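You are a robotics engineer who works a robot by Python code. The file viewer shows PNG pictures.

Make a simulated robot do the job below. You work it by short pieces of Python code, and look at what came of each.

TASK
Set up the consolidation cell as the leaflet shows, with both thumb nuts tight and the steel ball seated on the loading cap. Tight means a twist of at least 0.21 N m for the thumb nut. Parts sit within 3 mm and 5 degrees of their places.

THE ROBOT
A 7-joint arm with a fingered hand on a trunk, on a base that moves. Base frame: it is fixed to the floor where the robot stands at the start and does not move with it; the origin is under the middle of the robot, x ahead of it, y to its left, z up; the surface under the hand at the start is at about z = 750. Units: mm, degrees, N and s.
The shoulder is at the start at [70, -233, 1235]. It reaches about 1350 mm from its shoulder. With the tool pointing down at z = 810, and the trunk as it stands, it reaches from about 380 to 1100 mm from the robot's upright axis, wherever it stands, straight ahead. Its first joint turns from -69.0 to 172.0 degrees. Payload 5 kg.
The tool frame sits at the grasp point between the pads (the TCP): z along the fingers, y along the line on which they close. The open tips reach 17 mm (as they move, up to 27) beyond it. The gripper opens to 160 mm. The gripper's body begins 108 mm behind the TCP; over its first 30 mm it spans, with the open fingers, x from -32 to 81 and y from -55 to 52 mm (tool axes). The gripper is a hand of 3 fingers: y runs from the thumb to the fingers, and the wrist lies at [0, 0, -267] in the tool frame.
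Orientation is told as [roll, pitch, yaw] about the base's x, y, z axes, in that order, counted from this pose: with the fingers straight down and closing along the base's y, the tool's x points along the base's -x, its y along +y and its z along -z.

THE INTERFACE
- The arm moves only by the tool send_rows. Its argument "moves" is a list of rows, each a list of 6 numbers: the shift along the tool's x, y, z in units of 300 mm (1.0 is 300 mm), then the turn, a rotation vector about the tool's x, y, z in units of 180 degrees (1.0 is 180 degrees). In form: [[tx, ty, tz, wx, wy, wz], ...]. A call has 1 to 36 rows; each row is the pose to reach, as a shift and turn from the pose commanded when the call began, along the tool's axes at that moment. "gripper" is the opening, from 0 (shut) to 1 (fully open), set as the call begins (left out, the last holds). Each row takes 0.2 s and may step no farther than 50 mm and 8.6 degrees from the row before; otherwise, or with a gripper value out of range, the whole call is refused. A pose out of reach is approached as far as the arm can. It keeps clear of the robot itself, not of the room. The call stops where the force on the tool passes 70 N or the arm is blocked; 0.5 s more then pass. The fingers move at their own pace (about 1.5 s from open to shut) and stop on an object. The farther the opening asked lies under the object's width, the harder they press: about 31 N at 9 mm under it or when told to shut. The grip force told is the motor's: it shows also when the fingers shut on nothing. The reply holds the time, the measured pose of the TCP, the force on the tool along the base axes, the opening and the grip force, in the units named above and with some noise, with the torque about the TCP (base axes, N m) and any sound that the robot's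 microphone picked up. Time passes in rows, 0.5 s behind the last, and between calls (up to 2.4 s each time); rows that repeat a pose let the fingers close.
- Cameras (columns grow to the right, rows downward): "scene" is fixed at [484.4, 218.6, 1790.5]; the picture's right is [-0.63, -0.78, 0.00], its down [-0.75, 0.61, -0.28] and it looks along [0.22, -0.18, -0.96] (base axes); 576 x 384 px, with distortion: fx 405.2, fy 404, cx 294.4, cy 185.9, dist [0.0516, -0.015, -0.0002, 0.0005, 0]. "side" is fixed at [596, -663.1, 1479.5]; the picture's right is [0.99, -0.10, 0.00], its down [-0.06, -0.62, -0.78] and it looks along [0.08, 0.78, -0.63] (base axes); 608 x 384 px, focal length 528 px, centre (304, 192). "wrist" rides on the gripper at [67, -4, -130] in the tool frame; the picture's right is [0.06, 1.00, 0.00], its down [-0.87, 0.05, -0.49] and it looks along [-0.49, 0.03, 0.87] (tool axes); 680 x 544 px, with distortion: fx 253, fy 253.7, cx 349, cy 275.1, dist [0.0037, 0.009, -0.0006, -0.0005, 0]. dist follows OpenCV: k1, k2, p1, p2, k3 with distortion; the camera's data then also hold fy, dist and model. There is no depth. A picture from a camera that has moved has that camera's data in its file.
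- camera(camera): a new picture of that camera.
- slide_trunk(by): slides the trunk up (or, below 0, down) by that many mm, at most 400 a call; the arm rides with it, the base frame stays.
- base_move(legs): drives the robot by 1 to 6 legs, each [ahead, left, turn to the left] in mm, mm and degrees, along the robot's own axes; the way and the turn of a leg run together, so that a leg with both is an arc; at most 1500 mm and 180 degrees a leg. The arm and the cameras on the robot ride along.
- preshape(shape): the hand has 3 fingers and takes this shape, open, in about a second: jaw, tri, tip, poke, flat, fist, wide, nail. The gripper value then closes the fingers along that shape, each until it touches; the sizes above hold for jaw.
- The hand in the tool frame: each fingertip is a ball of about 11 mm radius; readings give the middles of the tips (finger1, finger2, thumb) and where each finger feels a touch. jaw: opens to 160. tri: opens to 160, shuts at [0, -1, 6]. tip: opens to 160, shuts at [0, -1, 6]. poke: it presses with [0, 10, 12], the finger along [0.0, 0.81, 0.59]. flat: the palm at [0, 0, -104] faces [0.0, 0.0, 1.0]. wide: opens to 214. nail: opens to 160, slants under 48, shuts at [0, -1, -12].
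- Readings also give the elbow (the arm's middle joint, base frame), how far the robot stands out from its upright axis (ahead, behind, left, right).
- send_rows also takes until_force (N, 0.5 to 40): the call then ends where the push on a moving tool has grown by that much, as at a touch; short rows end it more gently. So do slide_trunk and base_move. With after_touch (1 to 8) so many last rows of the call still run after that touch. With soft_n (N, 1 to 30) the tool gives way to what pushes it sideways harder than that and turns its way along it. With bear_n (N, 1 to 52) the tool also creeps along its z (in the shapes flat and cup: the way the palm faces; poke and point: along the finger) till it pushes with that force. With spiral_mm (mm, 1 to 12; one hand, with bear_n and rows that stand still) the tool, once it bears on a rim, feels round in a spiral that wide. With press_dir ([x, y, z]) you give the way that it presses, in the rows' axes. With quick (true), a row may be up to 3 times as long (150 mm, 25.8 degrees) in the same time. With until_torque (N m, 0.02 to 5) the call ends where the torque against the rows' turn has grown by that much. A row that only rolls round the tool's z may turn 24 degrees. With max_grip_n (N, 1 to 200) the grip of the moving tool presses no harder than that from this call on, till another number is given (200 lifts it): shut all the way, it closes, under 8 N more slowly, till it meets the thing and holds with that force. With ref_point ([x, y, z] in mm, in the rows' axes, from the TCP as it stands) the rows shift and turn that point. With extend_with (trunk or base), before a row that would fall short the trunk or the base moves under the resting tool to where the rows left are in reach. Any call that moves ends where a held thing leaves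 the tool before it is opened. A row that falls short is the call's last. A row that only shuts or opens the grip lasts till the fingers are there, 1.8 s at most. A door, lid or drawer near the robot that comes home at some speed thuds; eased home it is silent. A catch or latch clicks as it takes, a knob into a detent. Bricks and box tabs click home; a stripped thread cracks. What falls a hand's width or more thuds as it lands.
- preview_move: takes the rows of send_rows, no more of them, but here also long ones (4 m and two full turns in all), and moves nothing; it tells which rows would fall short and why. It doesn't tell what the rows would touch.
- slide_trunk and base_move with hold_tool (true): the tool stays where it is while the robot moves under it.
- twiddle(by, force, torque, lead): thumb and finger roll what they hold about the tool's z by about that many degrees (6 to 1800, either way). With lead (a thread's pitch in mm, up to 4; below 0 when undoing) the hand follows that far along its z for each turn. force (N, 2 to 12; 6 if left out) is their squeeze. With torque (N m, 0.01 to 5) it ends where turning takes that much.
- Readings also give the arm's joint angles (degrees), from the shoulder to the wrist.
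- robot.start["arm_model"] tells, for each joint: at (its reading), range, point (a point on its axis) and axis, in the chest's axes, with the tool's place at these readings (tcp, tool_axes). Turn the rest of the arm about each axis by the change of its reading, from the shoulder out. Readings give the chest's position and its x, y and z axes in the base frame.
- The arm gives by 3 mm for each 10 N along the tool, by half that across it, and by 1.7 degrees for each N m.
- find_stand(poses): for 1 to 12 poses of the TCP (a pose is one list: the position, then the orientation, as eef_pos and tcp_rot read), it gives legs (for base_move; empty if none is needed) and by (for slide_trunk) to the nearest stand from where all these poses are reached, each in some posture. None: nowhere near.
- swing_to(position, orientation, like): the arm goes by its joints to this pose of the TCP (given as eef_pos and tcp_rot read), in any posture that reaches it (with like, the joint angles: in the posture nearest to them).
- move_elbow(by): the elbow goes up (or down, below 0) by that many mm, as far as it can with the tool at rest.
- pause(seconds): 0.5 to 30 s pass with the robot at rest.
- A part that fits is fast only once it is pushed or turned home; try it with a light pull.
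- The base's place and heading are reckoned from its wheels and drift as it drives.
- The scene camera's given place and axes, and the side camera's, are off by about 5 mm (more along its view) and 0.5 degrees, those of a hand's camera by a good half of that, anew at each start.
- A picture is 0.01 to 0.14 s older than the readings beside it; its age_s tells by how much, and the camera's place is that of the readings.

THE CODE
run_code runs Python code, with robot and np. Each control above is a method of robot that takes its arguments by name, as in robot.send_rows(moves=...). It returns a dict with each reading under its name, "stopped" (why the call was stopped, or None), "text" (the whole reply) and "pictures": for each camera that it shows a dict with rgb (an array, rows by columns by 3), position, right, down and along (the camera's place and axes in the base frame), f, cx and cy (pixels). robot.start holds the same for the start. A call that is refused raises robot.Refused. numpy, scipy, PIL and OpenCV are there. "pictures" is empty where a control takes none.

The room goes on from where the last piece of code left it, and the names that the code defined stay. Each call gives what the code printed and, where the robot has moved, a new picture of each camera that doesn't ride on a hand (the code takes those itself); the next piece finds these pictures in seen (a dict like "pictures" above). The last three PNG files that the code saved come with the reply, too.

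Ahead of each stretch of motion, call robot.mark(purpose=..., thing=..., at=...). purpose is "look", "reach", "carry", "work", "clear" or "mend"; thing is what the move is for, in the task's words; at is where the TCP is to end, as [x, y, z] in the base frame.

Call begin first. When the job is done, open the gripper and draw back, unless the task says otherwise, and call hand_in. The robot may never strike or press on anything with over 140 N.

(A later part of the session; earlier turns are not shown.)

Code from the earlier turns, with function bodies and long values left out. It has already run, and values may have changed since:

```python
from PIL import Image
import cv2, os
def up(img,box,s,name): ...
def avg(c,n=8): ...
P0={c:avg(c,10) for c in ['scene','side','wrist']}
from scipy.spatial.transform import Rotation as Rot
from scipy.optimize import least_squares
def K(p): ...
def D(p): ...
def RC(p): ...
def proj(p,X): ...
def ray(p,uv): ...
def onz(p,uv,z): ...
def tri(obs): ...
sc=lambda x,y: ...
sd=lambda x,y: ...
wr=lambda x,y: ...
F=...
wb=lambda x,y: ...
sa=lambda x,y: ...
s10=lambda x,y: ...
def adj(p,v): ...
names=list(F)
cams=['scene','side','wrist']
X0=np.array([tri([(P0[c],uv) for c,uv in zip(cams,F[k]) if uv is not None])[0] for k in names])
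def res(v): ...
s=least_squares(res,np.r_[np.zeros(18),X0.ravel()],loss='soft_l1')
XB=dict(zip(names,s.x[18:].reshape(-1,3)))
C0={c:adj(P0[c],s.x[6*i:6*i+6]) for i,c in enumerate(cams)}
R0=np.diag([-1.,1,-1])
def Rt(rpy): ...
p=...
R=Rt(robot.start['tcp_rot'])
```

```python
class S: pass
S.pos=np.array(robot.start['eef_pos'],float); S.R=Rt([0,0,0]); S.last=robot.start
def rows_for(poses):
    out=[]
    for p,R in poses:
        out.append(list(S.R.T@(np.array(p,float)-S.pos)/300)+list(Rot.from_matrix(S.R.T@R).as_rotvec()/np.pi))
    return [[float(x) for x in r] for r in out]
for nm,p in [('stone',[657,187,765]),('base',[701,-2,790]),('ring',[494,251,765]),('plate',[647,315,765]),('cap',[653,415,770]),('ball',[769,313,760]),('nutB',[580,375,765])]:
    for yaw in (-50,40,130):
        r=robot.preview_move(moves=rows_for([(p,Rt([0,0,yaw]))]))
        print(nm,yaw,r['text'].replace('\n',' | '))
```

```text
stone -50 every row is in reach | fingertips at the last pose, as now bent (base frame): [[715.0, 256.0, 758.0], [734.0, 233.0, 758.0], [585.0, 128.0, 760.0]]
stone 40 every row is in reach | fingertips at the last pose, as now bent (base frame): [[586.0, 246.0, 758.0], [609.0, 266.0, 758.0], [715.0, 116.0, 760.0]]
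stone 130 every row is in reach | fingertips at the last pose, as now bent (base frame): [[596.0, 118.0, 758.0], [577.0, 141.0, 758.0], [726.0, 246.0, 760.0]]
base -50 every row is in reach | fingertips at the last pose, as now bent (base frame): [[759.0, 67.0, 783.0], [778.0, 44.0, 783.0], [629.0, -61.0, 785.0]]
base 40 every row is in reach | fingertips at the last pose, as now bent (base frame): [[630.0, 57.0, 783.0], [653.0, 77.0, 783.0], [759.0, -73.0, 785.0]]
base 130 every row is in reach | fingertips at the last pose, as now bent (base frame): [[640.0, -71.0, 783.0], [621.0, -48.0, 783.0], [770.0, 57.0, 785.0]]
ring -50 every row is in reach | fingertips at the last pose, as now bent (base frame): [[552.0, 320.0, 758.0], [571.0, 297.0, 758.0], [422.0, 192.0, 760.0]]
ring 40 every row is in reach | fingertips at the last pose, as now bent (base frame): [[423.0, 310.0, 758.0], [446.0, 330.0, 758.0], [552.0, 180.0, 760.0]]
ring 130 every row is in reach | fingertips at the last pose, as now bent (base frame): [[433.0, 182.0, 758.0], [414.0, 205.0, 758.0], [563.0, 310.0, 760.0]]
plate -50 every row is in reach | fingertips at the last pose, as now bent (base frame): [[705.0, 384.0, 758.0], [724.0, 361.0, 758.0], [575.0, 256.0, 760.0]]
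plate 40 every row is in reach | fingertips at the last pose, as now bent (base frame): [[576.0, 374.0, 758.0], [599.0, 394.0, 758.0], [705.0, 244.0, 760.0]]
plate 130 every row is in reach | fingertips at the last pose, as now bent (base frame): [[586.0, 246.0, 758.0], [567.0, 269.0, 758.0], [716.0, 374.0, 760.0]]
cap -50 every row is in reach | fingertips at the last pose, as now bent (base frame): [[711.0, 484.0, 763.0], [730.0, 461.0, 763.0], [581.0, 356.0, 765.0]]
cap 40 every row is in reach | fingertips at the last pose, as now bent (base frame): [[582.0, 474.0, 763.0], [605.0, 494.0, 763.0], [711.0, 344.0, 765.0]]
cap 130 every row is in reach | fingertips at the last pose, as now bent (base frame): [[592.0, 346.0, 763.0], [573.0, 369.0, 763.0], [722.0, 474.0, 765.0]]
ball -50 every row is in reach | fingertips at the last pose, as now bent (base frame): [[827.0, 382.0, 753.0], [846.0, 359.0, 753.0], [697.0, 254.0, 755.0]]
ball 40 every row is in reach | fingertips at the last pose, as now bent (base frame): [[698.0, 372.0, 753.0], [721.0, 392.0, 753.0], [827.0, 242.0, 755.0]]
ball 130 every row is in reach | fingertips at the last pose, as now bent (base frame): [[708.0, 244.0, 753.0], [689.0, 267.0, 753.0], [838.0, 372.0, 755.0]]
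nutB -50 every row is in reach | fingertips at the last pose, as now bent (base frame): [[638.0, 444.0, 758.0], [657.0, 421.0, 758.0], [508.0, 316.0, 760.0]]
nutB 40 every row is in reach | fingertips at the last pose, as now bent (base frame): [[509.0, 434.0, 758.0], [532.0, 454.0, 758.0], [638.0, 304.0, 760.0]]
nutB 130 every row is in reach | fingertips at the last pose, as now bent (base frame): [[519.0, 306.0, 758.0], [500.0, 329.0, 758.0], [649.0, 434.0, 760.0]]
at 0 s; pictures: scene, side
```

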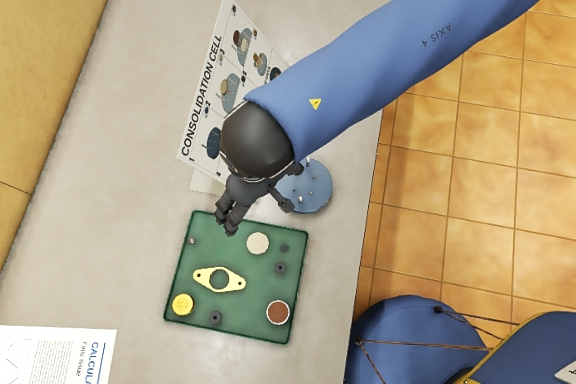

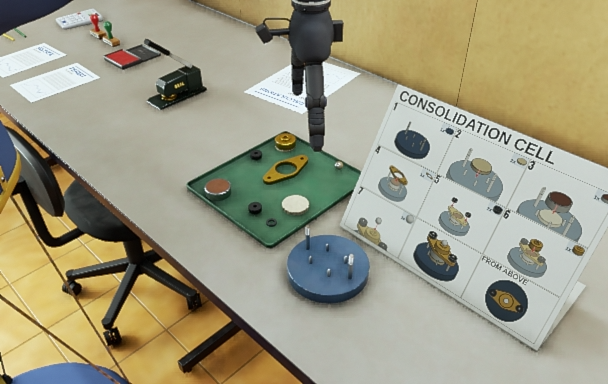

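```python
from scipy.interpolate import PchipInterpolator
S.yaw=0.; S.log=[]; S.views=[]
def show(r,full=False):
    S.last=r; S.log.append(r)
    t=r['text']
    if full: print(t); return r
    print('\n'.join(l for l in t.split('\n') if not l.startswith(('chest','stands','robot x','trunk travel','elbow'))).replace('\n',' | '))
    return r
def send(poses,**kw):
    r=robot.send_rows(moves=rows_for(poses),**kw)
    S.pos=np.array(poses[-1][0],float); S.R=poses[-1][1]
    S.yaw=Rot.from_matrix(S.R@R0).as_euler('xyz',degrees=True)[2]
    return show(r)
def path(wps,v=32,w=6.5,ease=True,minrows=2):
    W=np.array([list(S.pos)+[S.yaw]]+[list(x) for x in wps],float)
    d=np.maximum(np.linalg.norm(np.diff(W[:,:3],axis=0),axis=1)/v,np.abs(np.diff(W[:,3]))/w)+1e-6
    t=np.r_[0,np.cumsum(d)]; f=PchipInterpolator(t,W,axis=0)
    n=max(minrows,int(np.ceil(t[-1]*(1.2 if ease else 1))))
    while True:
        u=np.arange(0,n+1)/n
        if ease: u=0.6*u+0.4*(0.5-0.5*np.cos(np.pi*u))
        Q=f(u*t[-1])
        if np.linalg.norm(np.diff(Q[:,:3],axis=0),axis=1).max()<47 and np.abs(np.diff(Q[:,3])).max()<8.3: break
        n+=1
    return [(q[:3],Rt([0,0,q[3]])) for q in Q[1:]]
def go(wps,v=32,w=6.5,ease=True,minrows=2,hold=0,**kw):
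    ps=path(wps,v,w,ease,minrows); ps+= [ps[-1]]*hold
    return send(ps,**kw)
def look(tag,n=6):
    p=avg('wrist',n); p['tag']=tag; p['eef']=np.array(S.last['eef_pos']); p['rot']=np.array(S.last['tcp_rot']); p['cmd']=(S.pos.copy(),S.R.copy())
    S.views.append(p); return p
robot.mark(purpose='reach',thing='porous stone',at=[657,187,760])
show(robot.preshape(shape='tip'))
go([[657,187,850,-25]],gripper=0.46)
V1=look('stone_hover')
up(V1['rgb'],(0,0,680,544),2,'a.png')
sp=avg('side'); up(sp['rgb'],(200,60,400,300),5,'b.png')
```

```text
time_s: 0.9 | eef_pos: [681.5, 131.8, 1018.0] | tcp_rot: [0.2, 0.1, -0.1] | contact_force: [-0.2, -0.7, 0.2] | moment: [0.01, 0.01, 0.01] | width: 159.9 | grasp_force: 0.0 | shape: tip | fingertips: [[15.7, 90.0, 7.5], [-14.4, 89.8, 7.8], [0.2, -92.0, 5.1]] | joint angles: [115.7, 8.5, -105.3, 101.6, -73.7, 22.5, 92.9]
time_s: 3.4 | eef_pos: [656.2, 186.8, 850.2] | tcp_rot: [-0.1, 0.2, -24.9] | contact_force: [-0.5, 0.7, 0.5] | moment: [-0.02, 0.03, 0.0] | width: 73.6 | grasp_force: 0.1 | shape: tip | fingertips: [[14.6, 46.8, 5.8], [-15.1, 47.1, 6.2], [-0.2, -48.8, 4.8]] | joint angles: [105.0, 1.4, -111.1, 99.5, -67.3, 11.4, 122.5] | joints allow a turn about the tool's z of: [50.0, -270.0]
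at 3 s; pictures: scene, side, a.png, b.png
```

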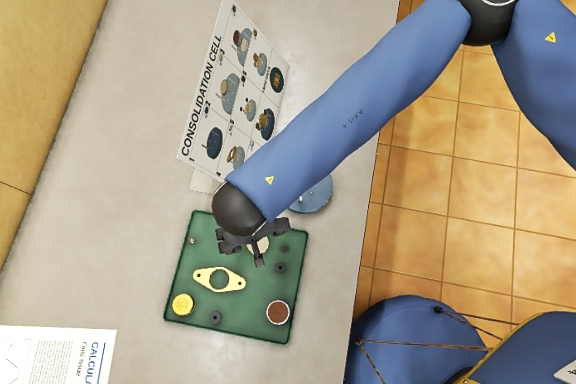

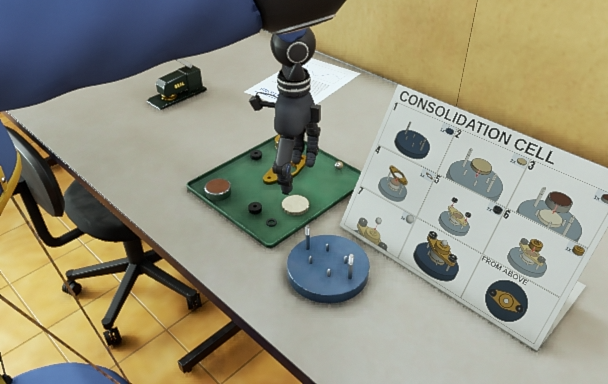

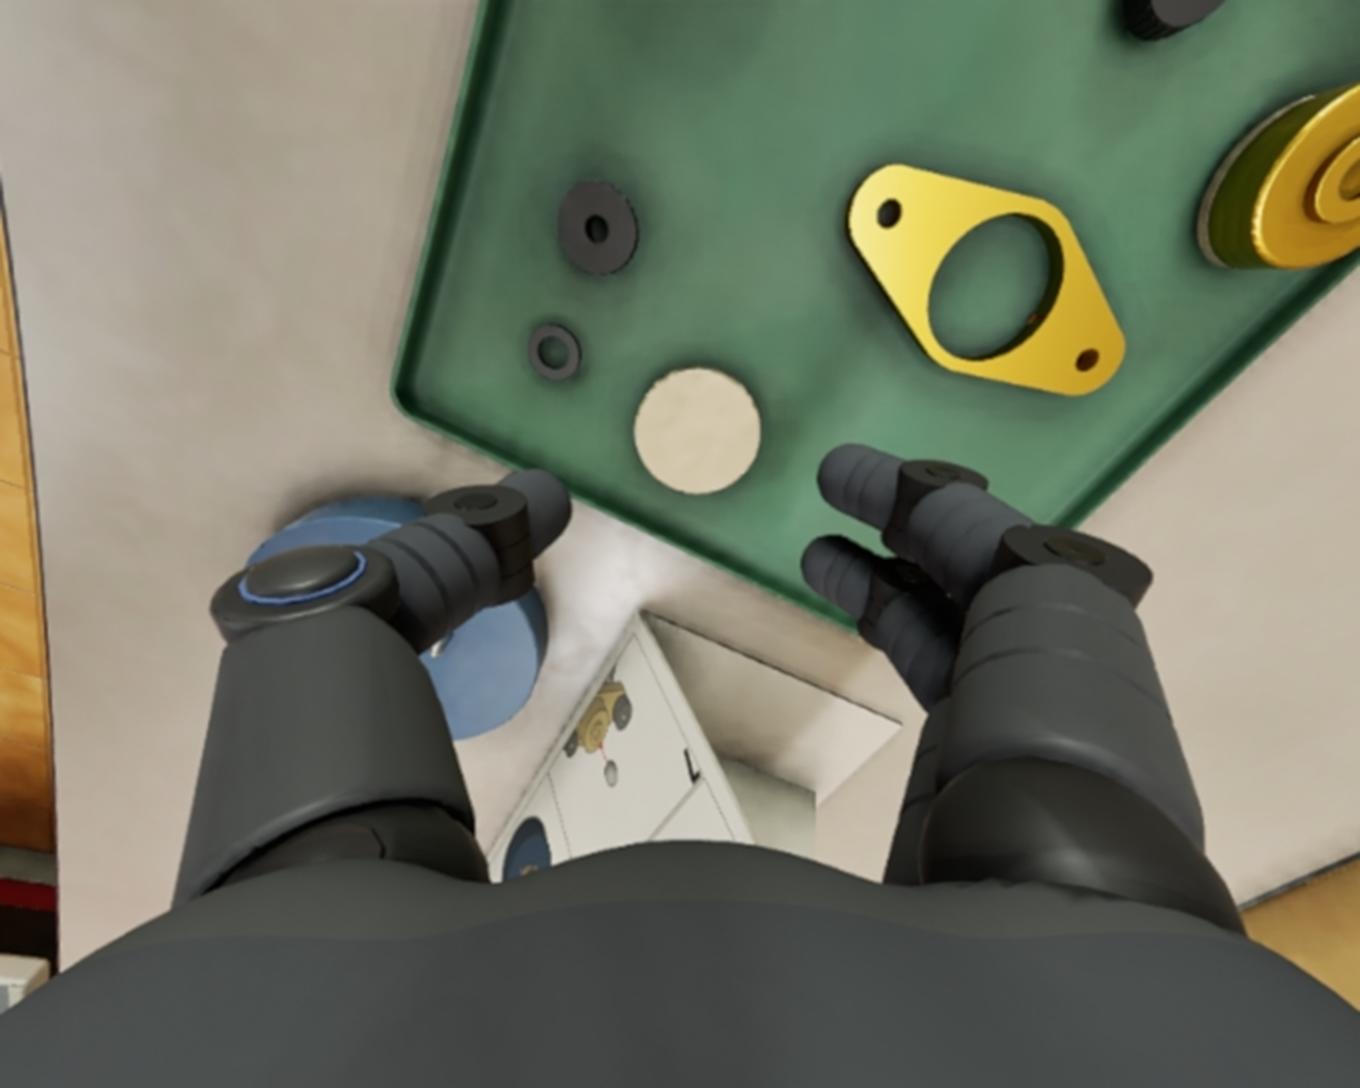

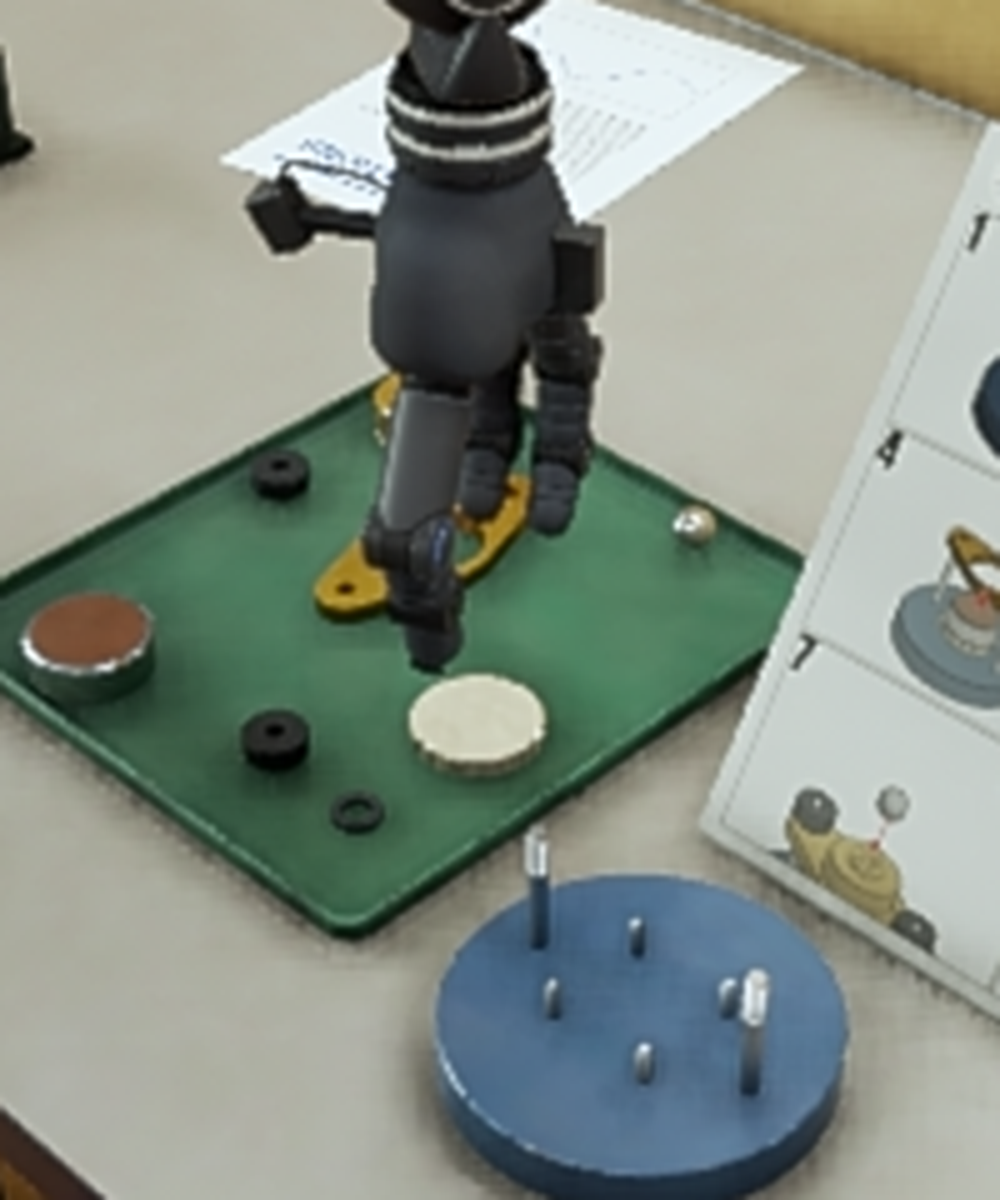

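```python
from scipy.ndimage import map_coordinates, gaussian_filter
V0=P0['wrist']; V0['eef']=np.array(robot.start['eef_pos']); V0['rot']=np.array(robot.start['tcp_rot']); V0['tag']='start'
for V in (V0,V1):
    R=Rt(V['rot']); print(R.T@(V['position']-V['eef']), (RC(V)@R).round(4).tolist())
def circ(c,r,a,n=None):
    a=np.asarray(a,float)
    if n is None: return np.array(c,float)+r*np.c_[np.cos(a),np.sin(a),0*a]
    n=np.array(n,float); n/=np.linalg.norm(n); e1=np.cross([0,1,0],n); e1/=np.linalg.norm(e1); e2=np.cross(n,e1)
    return np.array(c,float)+r*(np.outer(np.cos(a),e1)+np.outer(np.sin(a),e2))
def edges(p,pts,nrm,rng=3,chan=None,sign=0,thr=6):
    img=p['rgb'].astype(float); t=np.arange(-rng-1,rng+1.01,0.1); out=[]; ok=[]
    for q,n in zip(pts,nrm):
        tg=np.array([-n[1],n[0]]); prof=0
        for o in (-0.7,0,0.7):
            xy=q+t[:,None]*n+o*tg
            prof=prof+np.stack([map_coordinates(img[...,k],[xy[:,1],xy[:,0]],order=1,mode='nearest') for k in range(3)],1)/3
        g=np.gradient(gaussian_filter(prof,(6,0)),0.1,axis=0)
        m=np.linalg.norm(g,axis=1) if chan is None else (g@np.array(chan,float))*(sign if sign else 1)
        if chan is not None and not sign: m=np.abs(m)
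        m2=m.copy(); m2[:10]=0; m2[-10:]=0; i=np.argmax(m2)
        good=m[i]>thr and 10<i<len(t)-11 and 1<q[0]<img.shape[1]-2 and 1<q[1]<img.shape[0]-2
        out.append(q+t[i]*n); ok.append(good)
    return np.array(out),np.array(ok)
def circ_edges(p,c,r,a0=0,a1=360,step=6,n=None,**kw):
    a=np.radians(np.arange(a0,a1,step)); q=proj(p,circ(c,r,a,n)); tg=proj(p,circ(c,r,a+1e-3,n))-q; tg/=np.linalg.norm(tg,axis=1)[:,None]
    nr=np.c_[tg[:,1],-tg[:,0]]; cc=proj(p,c)[0]; nr*=np.sign(((q-cc)*nr).sum(1))[:,None]
    e,ok=edges(p,q,nr,**kw); return e[ok]
def fitxy(P,r=None):
    c0=P[:,:2].mean(0)
    f=lambda v: np.linalg.norm(P[:,:2]-v[:2],axis=1)-(v[2] if r is None else r)
    s=least_squares(f,[*c0,np.linalg.norm(P[:,:2]-c0,axis=1).mean()],loss='soft_l1',f_scale=.25)
    return s.x, np.std(s.fun)
def fitc(p,c,r,it=2,fixr=False,**kw):
    c=np.array(c,float)
    for i in range(it):
        e=circ_edges(p,c,r,**kw); v,sd_=fitxy(onz(p,e,c[2]),r if fixr else None); c[:2]=v[:2]
        if not fixr: r=v[2]
        kw['rng']=min(kw.get('rng',3),2)
    return c,r,sd_,e
def draw(p,box,s,name,pts=(),curves=()):
    im=np.array(Image.fromarray(p['rgb']).crop(box).resize((int((box[2]-box[0])*s),int((box[3]-box[1])*s)),Image.BICUBIC))
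    cols=[(255,0,0),(0,255,255),(255,0,255),(0,0,255),(255,255,0),(0,255,0)]
    for j,P_ in enumerate(pts):
        for q in np.atleast_2d(P_):
            x=(q+0.5-box[:2])*s; cv2.circle(im,(int(x[0]),int(x[1])),2,cols[j%6],-1)
    for j,C in enumerate(curves):
        x=((proj(p,C)+0.5-box[:2])*s*16).astype(np.int32); cv2.polylines(im,[x],False,cols[(j+1)%6],1,cv2.LINE_AA,4)
    Image.fromarray(im).save(name)
A=np.radians(np.arange(0,361,5))
E={}
for V in (V0,V1):
    for nm,c,r in [('stone',[657,187,757.5],27.5),('h1',[606.8,281.7,758],4),('h2',[687.3,348.2,758],4),('nutAh',[572.8,180.8,762.7],3.5),('oring',[604.6,141.4,753],10.5)]:
        c2,r2,sd_,e=fitc(V,c,r,it=3,rng=4 if nm=='stone' else 2.5,step=6 if nm=='stone' else 15); E[V['tag'],nm]=(proj(V,c2)[0],e)
        print(V['tag'],nm,c2.round(2),round(r2,2),round(sd_,2),len(e))
for nm in ['stone','h1','h2','nutAh','oring']:
    print(nm,tri([(V0,E['start',nm][0]),(V1,E['stone_hover',nm][0])]))
draw(V1,(250,60,580,270),4,'a.png',[E['stone_hover',k][1] for k in ['stone','h1','h2','nutAh','oring']])
up(sp['rgb'],(235,180,320,240),14,'b.png')
```

```text
[  66.21674328   -5.76036629 -130.30552977] [[0.0651, 0.9979, 0.0017], [-0.8684, 0.0575, -0.4925], [-0.4915, 0.0306, 0.8703]]
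[  65.29706616   -3.97643279 -128.46610889] [[0.0625, 0.998, -0.0009], [-0.869, 0.054, -0.4919], [-0.4909, 0.0316, 0.8707]]
start stone [657.28 185.08 757.5 ] 28.07 0.2 60
start h1 [606.52 280.14 758.  ] 3.91 0.07 24
start h2 [686.7  346.32 758.  ] 3.89 0.08 24
start nutAh [572.39 179.44 762.7 ] 3.94 0.08 24
start oring [602.24 144.21 753.  ] 10.87 0.87 22
stone_hover stone [656.09 186.4  757.5 ] 27.9 0.16 60
stone_hover h1 [605.82 280.9  758.  ] 4.31 0.04 24
stone_hover h2 [685.57 346.8  758.  ] 4.26 0.05 24
stone_hover nutAh [571.85 180.45 762.7 ] 4.19 0.05 24
stone_hover oring [602.97 141.9  753.  ] 10.58 0.44 24
stone (array([657.69939607, 185.81948124, 751.81559686]), [array([-0.1, -0.1]), array([0.1, 0.1])])
h1 (array([606.27436869, 284.07369063, 748.01136834]), [array([-0., -0.]), array([0., 0.])])
h2 (array([687.52003833, 349.56319067, 753.20912332]), [array([ 0.4, -0. ]), array([-0.2,  0.1])])
nutAh (array([571.58809225, 179.94462179, 759.07752115]), [array([ 0.1, -0.4]), array([0.1, 0.2])])
oring (array([602.68042365, 143.93535971, 759.73429891]), [array([0. , 0.2]), array([-0.1, -0.1])])
at 3 s; pictures: a.png, b.png
```

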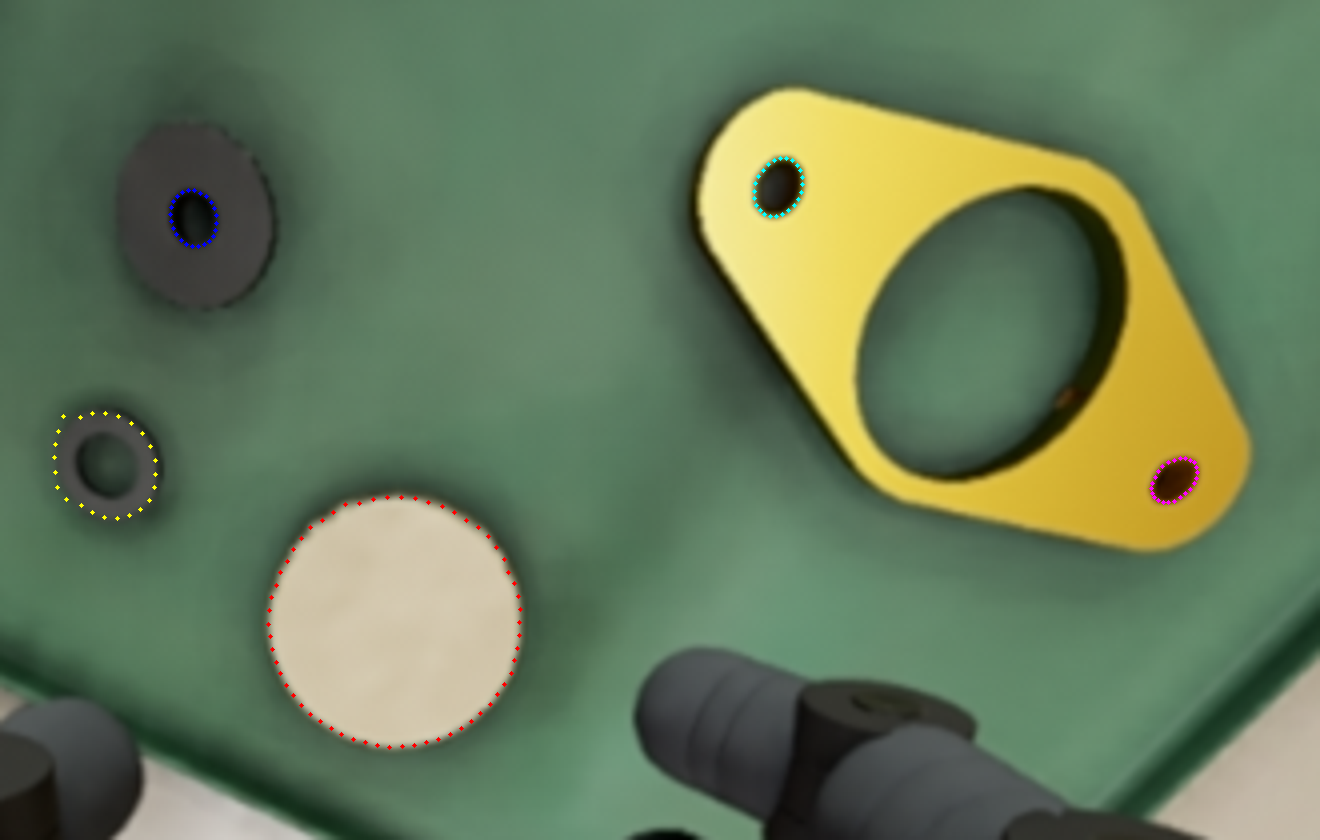

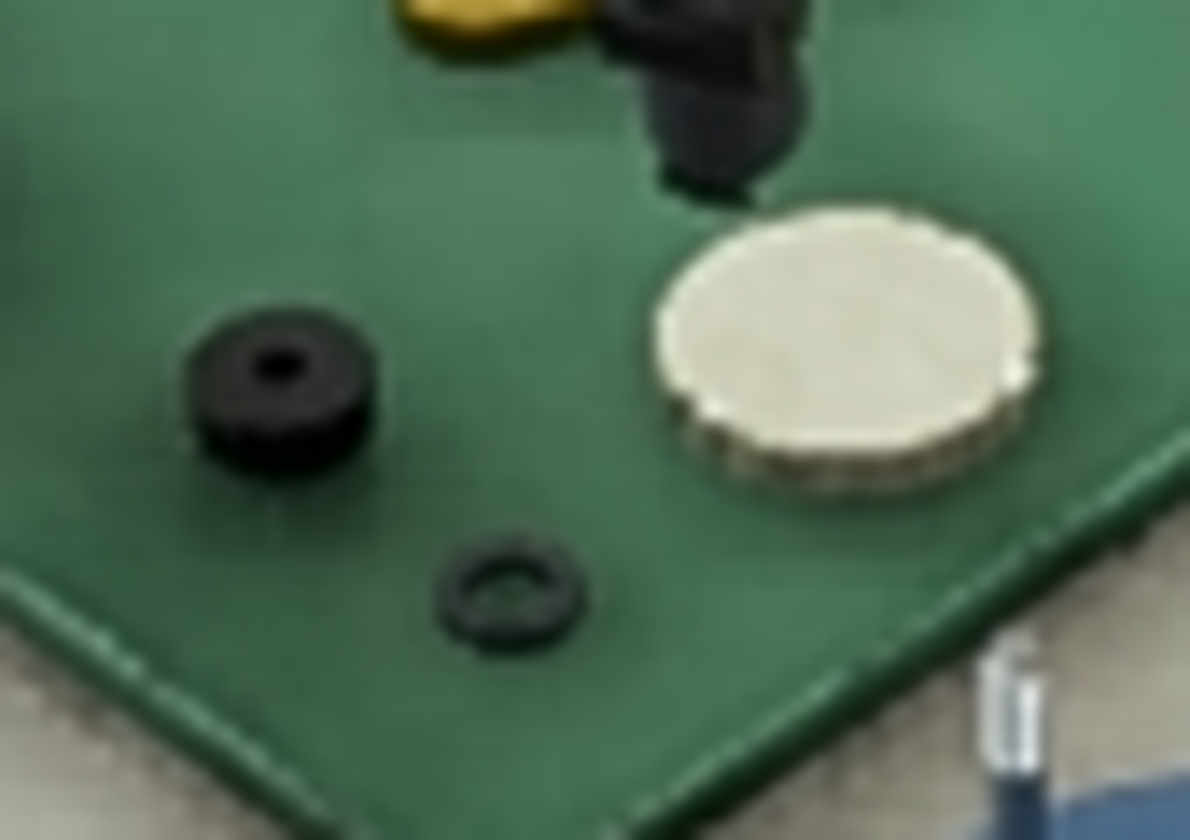

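```python
def sync(r=None,keepxy=True):
    r=r or S.last
    p=np.array(r['eef_pos'],float)
    if keepxy: S.pos=np.array([S.pos[0],S.pos[1],p[2]])
    else: S.pos=p
go([[657,186.3,775,-25]],v=25,gripper=0.43)
V2=look('stone_low')
c2,r2,sd_,e=fitc(V2,[656.6,186.2,757.5],28,it=3); print(c2,r2,sd_)
R=Rt(V2['rot']); print(R.T@(V2['position']-V2['eef']), (RC(V2)@R).round(4).tolist())
go([[657,186.3,762,-25]],v=3,ease=False,until_force=2.0)
V3=look('stone_touch')
R=Rt(V3['rot']); print(R.T@(V3['position']-V3['eef']), (RC(V3)@R).round(4).tolist())
c2,r2,sd_,e=fitc(V3,[656.6,186.2,757.5],28,it=3); print(c2,r2,sd_)
draw(V3,(220,160,480,360),5,'a.png',[e])
sp=avg('side'); up(sp['rgb'],(250,160,340,240),12,'b.png')
```

```text
time_s: 4.8 | eef_pos: [656.3, 187.0, 773.1] | tcp_rot: [-0.1, 0.1, -24.9] | contact_force: [0.2, 0.9, 0.5] | moment: [-0.03, -0.01, -0.01] | width: 68.4 | grasp_force: 0.0 | shape: tip | fingertips: [[14.6, 44.8, 6.0], [-15.1, 45.3, 6.3], [0.0, -46.1, 5.6]] | joint angles: [99.8, 0.2, -114.3, 97.3, -64.9, 6.7, 121.4] | joints allow a turn about the tool's z of: [50.0, -310.0]
[656.3699557  186.73242784 757.5       ] 27.996240686498 0.2277686929274656
[  66.23184002   -3.63585949 -131.97845996] [[0.0618, 0.9981, 0.0011], [-0.8695, 0.0543, -0.491], [-0.4901, 0.0294, 0.8712]]
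time_s: 5.8 | eef_pos: [656.7, 188.5, 772.5] | tcp_rot: [0.0, 0.1, -24.9] | contact_force: [0.3, -0.1, 1.1] | moment: [0.04, -0.04, 0.02] | width: 68.4 | grasp_force: 0.0 | shape: tip | fingertips: [[14.6, 44.8, 6.0], [-15.1, 45.3, 6.3], [0.0, -46.1, 5.6]] | touch: [-, [-18.4, 45.3, 18.5], -] | joint angles: [99.6, 0.2, -114.3, 97.2, -64.8, 6.4, 121.3] | joints allow a turn about the tool's z of: [50.0, -310.0] | stopped in row 3: the force on the tool changed by as much as was asked; the commanded pose now lies on the row's line, as far along as the tool got
[  64.93397943   -5.00907833 -130.68686793] [[0.0621, 0.9981, -0.0004], [-0.8699, 0.0539, -0.4903], [-0.4893, 0.0308, 0.8716]]
[656.75318225 186.85403345 757.5       ] 27.94638086562515 0.13621085077332318
at 6 s; pictures: scene, side, a.png, b.png
```

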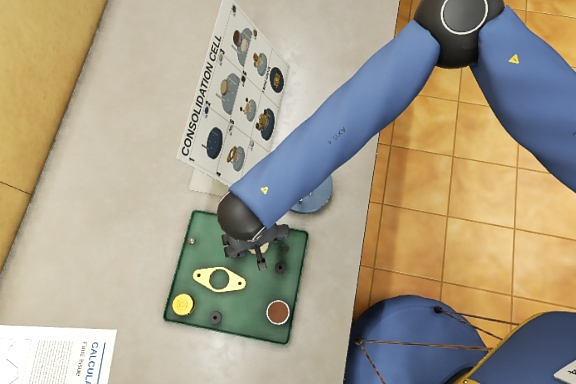

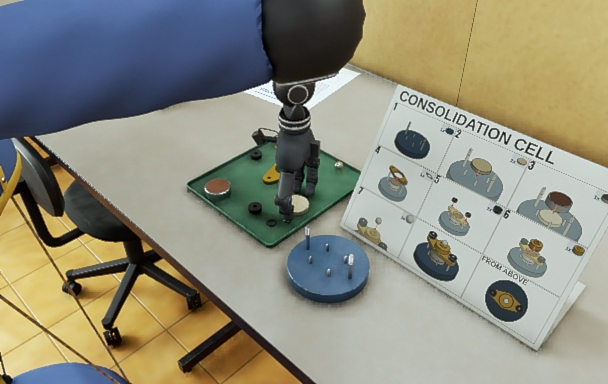

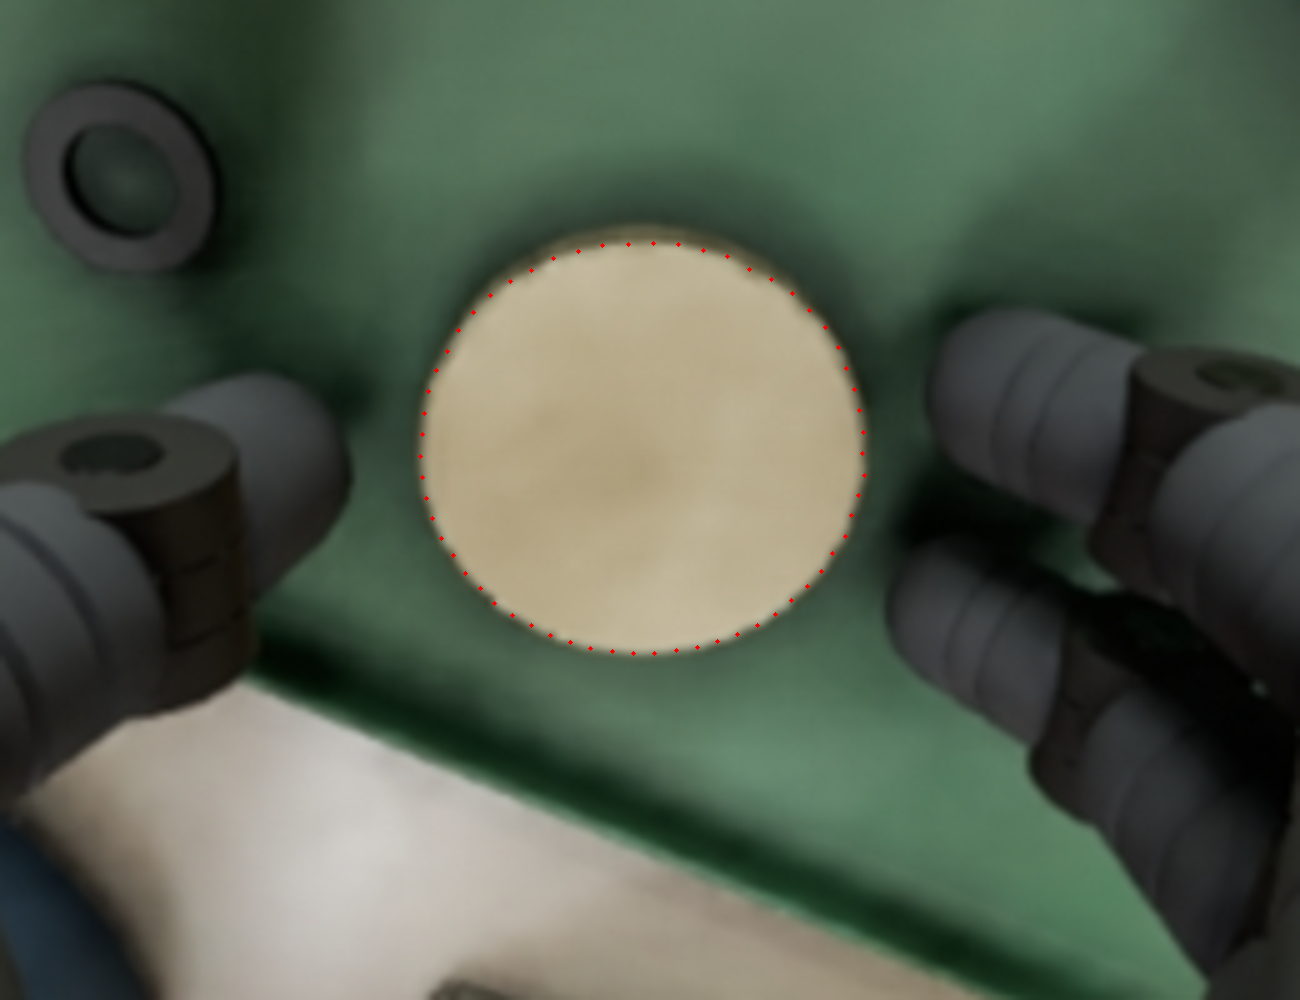

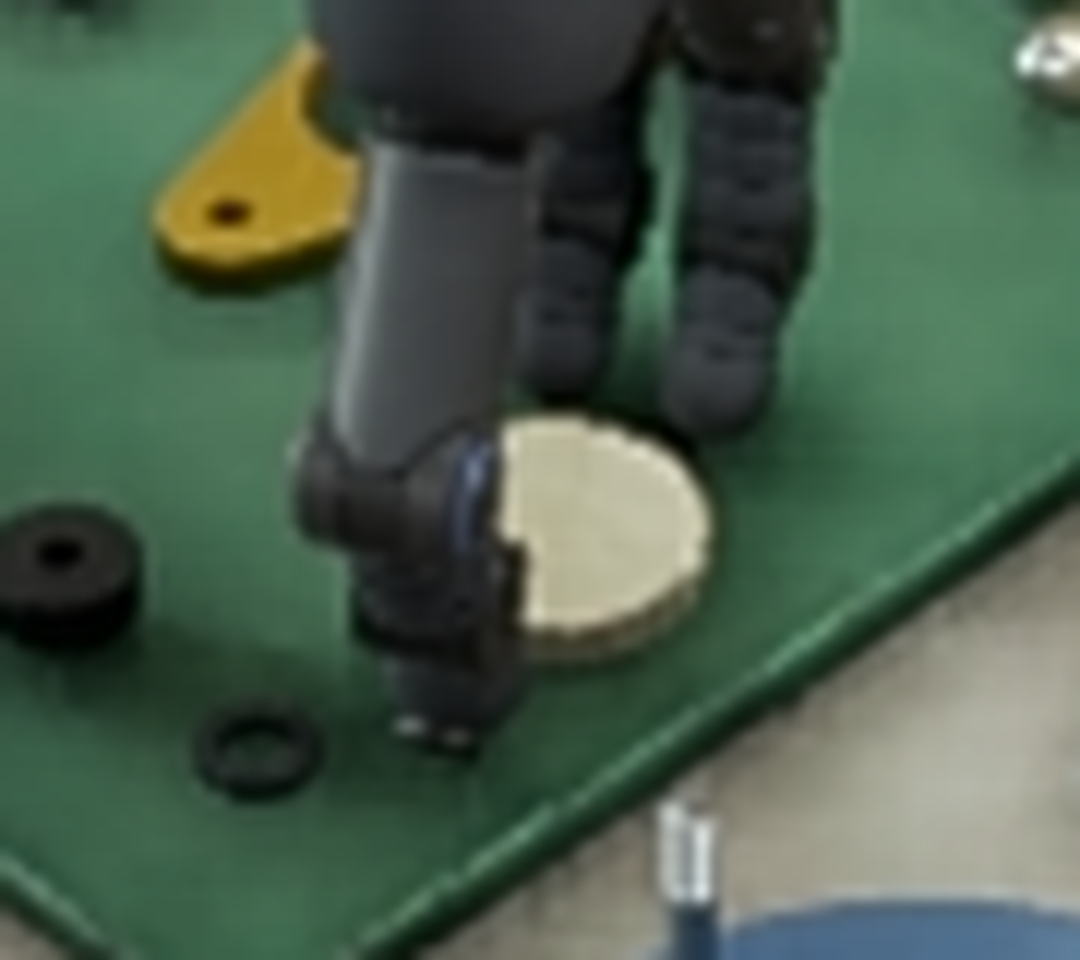

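```python
S.views.insert(0,V0)
def mount():
    T=[];Q=[]
    for V in S.views:
        R=Rt(V['rot']); Q.append(R.T@RC(V).T)
    Qm=Rot.from_matrix(Q).mean().as_matrix()
    for V in S.views:
        R=RC(V).T@Qm.T; T.append(R.T@(V['position']-V['eef']))
    return np.mean(T,0),Qm
def tcp(V):
    t,Qm=mount(); R=RC(V).T@Qm.T; return V['position']-R@t,R
def rpy(R): return Rot.from_matrix(R@R0).as_euler('xyz',degrees=True)
for V in S.views: print(V['tag'],tcp(V)[0].round(2),rpy(tcp(V)[1]).round(2),V['eef'],V.get('cmd',[0])[0])
S.pos[2]=tcp(V3)[0][2]
robot.mark(purpose='reach',thing='porous stone',at=[657,186,772])
go([[*S.pos,-25]],minrows=6,gripper=0.0,max_grip_n=10)
V4=look('stone_grip')
c2,r2,sd_,e=fitc(V4,[656.6,186.2,757.5],28,it=3); print(c2,r2,sd_,tcp(V4)[0])
draw(V4,(220,160,480,360),5,'a.png',[e])
```

```text
start [ 681.42  130.72 1018.03] [0.13 0.02 0.03] [ 681.8  131.9 1018. ] 0
stone_hover [656.91 187.31 848.34] [-2.000e-02  1.700e-01 -2.492e+01] [656.2 186.8 850.2] [657. 187. 850.]
stone_low [656.08 187.98 774.69] [ -0.14   0.13 -24.96] [656.3 187.  773.1] [657.  186.3 775. ]
stone_touch [657.05 187.92 772.74] [  0.04   0.18 -24.95] [656.7 188.5 772.5] [657.  186.3 762. ]
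time_s: 8.2 | eef_pos: [656.5, 188.3, 772.9] | tcp_rot: [-0.2, 0.2, -24.9] | contact_force: [0.2, -0.2, 2.3] | mean force: [-0.08, -0.02, 1.44] | moment: [-0.04, 0.03, -0.01] | width: 46.7 | grasp_force: 4.4 | shape: tip | fingertips: [[14.9, 34.8, 6.5], [-15.1, 33.4, 6.4], [0.2, -33.8, 5.4]] | touch: [[12.6, 26.6, 9.7], [-11.4, 25.9, 9.7], [-0.1, -26.9, 9.7]] | joint angles: [99.6, 0.2, -114.3, 97.1, -64.9, 6.6, 121.2] | joints allow a turn about the tool's z of: [50.0, -310.0]
[657.77478927 185.40945518 757.5       ] 27.811567309214237 0.3784287992836508 [657.86644636 186.67054507 772.60461023]
at 8 s; pictures: scene, side, a.png
```

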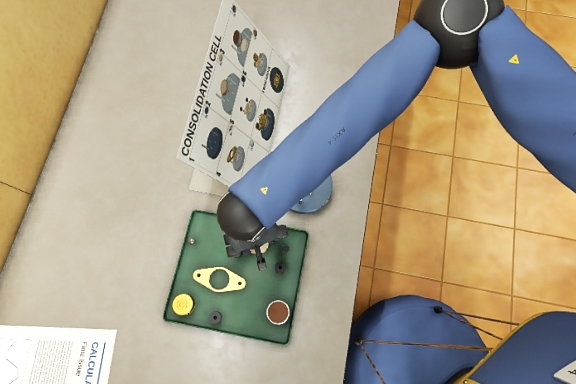

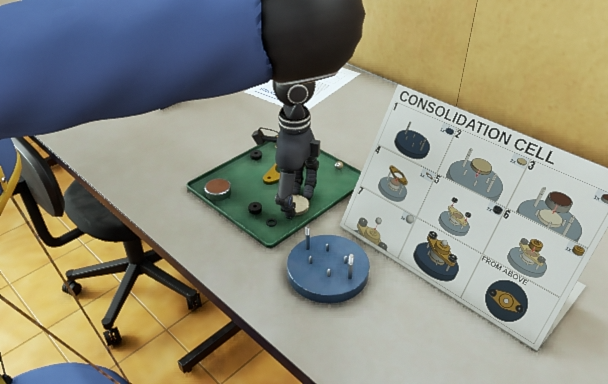

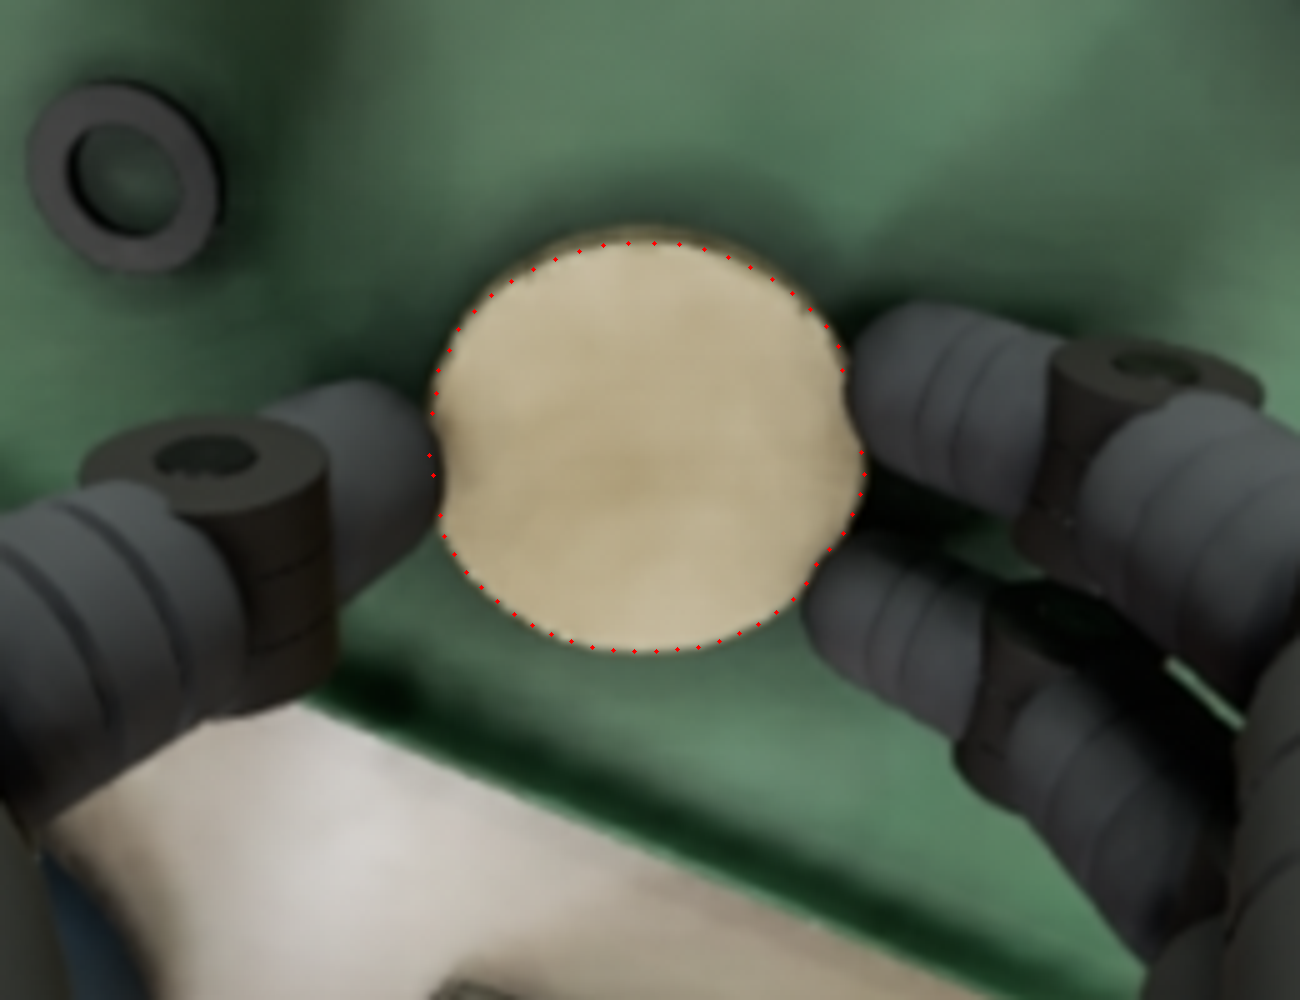

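```python
robot.mark(purpose='carry',thing='porous stone',at=[701,-2,797])
p0=S.pos.copy()
ps=[(p0+[0,0,d],S.R) for d in (2,6,13)]
S0=(S.pos.copy(),S.yaw); S.pos=p0+[0,0,13]
ps+=path([[660,172,845,-28],[678,95,872,-39],[701.2,-1.6,868,-50]],v=26,ease=True); S.pos=S0[0]
send(ps)
V5=look('stone_over')
up(V5['rgb'],(140,60,560,400),3.4,'a.png')
```

```text
time_s: 9.5 | eef_pos: [656.2, 185.9, 783.0] | tcp_rot: [-0.1, 0.2, -24.9] | contact_force: [0.5, 0.0, -0.3] | moment: [0.02, -0.02, 0.0] | width: 28.3 | grasp_force: 0.0 | shape: tip | fingertips: [[15.7, 25.8, 6.9], [-14.8, 26.1, 6.6], [0.7, -25.2, 5.1]] | joint angles: [100.0, 0.5, -113.4, 97.7, -65.7, 6.9, 121.5] | joints allow a turn about the tool's z of: [50.0, -310.0] | stopped in row 5: the held thing left the tool; the commanded pose is now the measured one
at 10 s; pictures: scene, side, a.png
```

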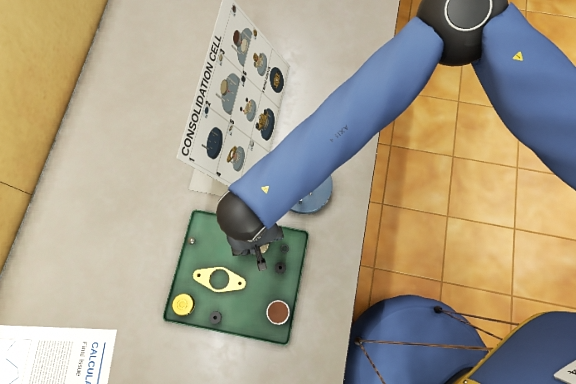

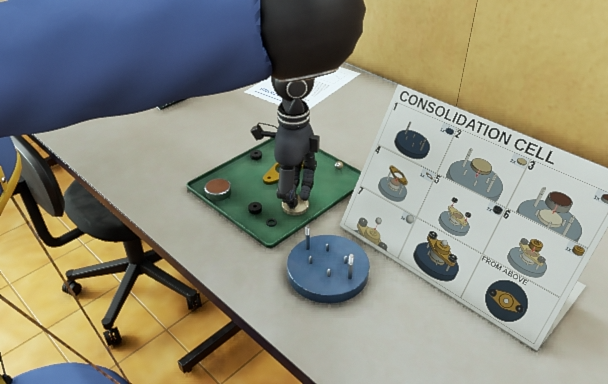

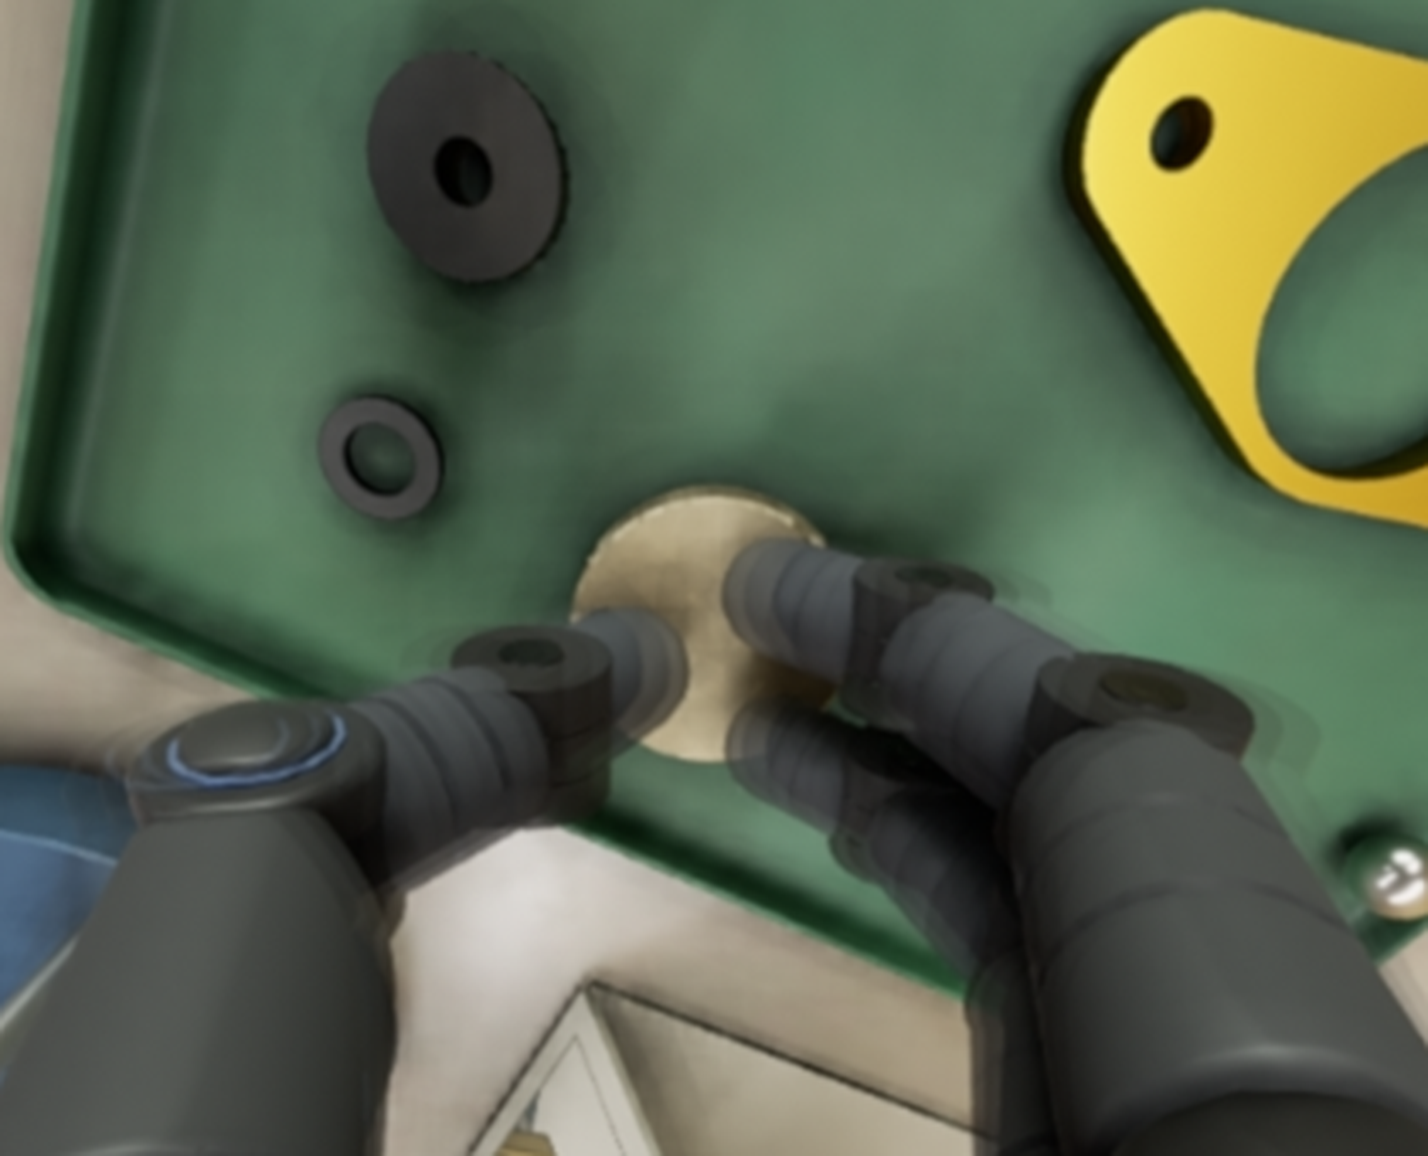

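```python
S.views.pop()
S.pos=np.array(S.last['eef_pos'],float); S.R=Rt(S.last['tcp_rot']); S.yaw=S.last['tcp_rot'][2]
robot.mark(purpose='mend',thing='porous stone',at=[657,186,790])
go([[657,186.3,808,-25]],v=15)
show(robot.preshape(shape='nail'))
go([[657,186.3,792,-25]],v=4,minrows=6,gripper=0.38)
V5=look('stone_nail')
up(V5['rgb'],(140,100,560,400),3.4,'a.png')
sp=avg('side'); up(sp['rgb'],(250,150,340,230),12,'b.png')
```

```text
time_s: 11.4 | eef_pos: [655.5, 187.4, 809.0] | tcp_rot: [-0.1, 0.2, -24.9] | contact_force: [0.5, 0.3, -0.3] | moment: [0.01, 0.0, 0.01] | width: 0.0 | grasp_force: 9.9 | shape: tip | fingertips: [[15.2, 6.4, 6.9], [-15.4, 6.4, 5.8], [0.4, -6.1, 3.9]] | joint angles: [101.5, 1.0, -111.9, 98.4, -67.0, 8.2, 121.7] | joints allow a turn about the tool's z of: [50.0, -310.0]
time_s: 12.5 | eef_pos: [655.4, 187.4, 808.9] | tcp_rot: [-0.1, 0.2, -24.9] | contact_force: [-0.4, 0.2, 0.4] | moment: [-0.02, -0.01, -0.01] | width: 150.3 | grasp_force: 0.0 | shape: nail | fingertips: [[15.3, 89.5, 7.3], [-15.3, 87.5, 8.7], [0.2, -85.7, 7.4]] | joint angles: [101.5, 1.0, -111.9, 98.4, -67.0, 8.2, 121.7]
time_s: 14.3 | eef_pos: [656.3, 186.8, 792.9] | tcp_rot: [-0.1, 0.2, -24.9] | contact_force: [0.5, 0.4, -1.0] | moment: [-0.01, 0.0, 0.0] | width: 72.7 | grasp_force: 1.3 | shape: nail | fingertips: [[14.5, 41.6, -0.2], [-15.0, 42.0, 1.5], [-0.5, -51.9, 5.5]] | joint angles: [101.0, 0.6, -113.1, 97.9, -65.9, 7.7, 121.7] | joints allow a turn about the tool's z of: [50.0, -310.0]
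at 14 s; pictures: scene, side, a.png, b.png
```

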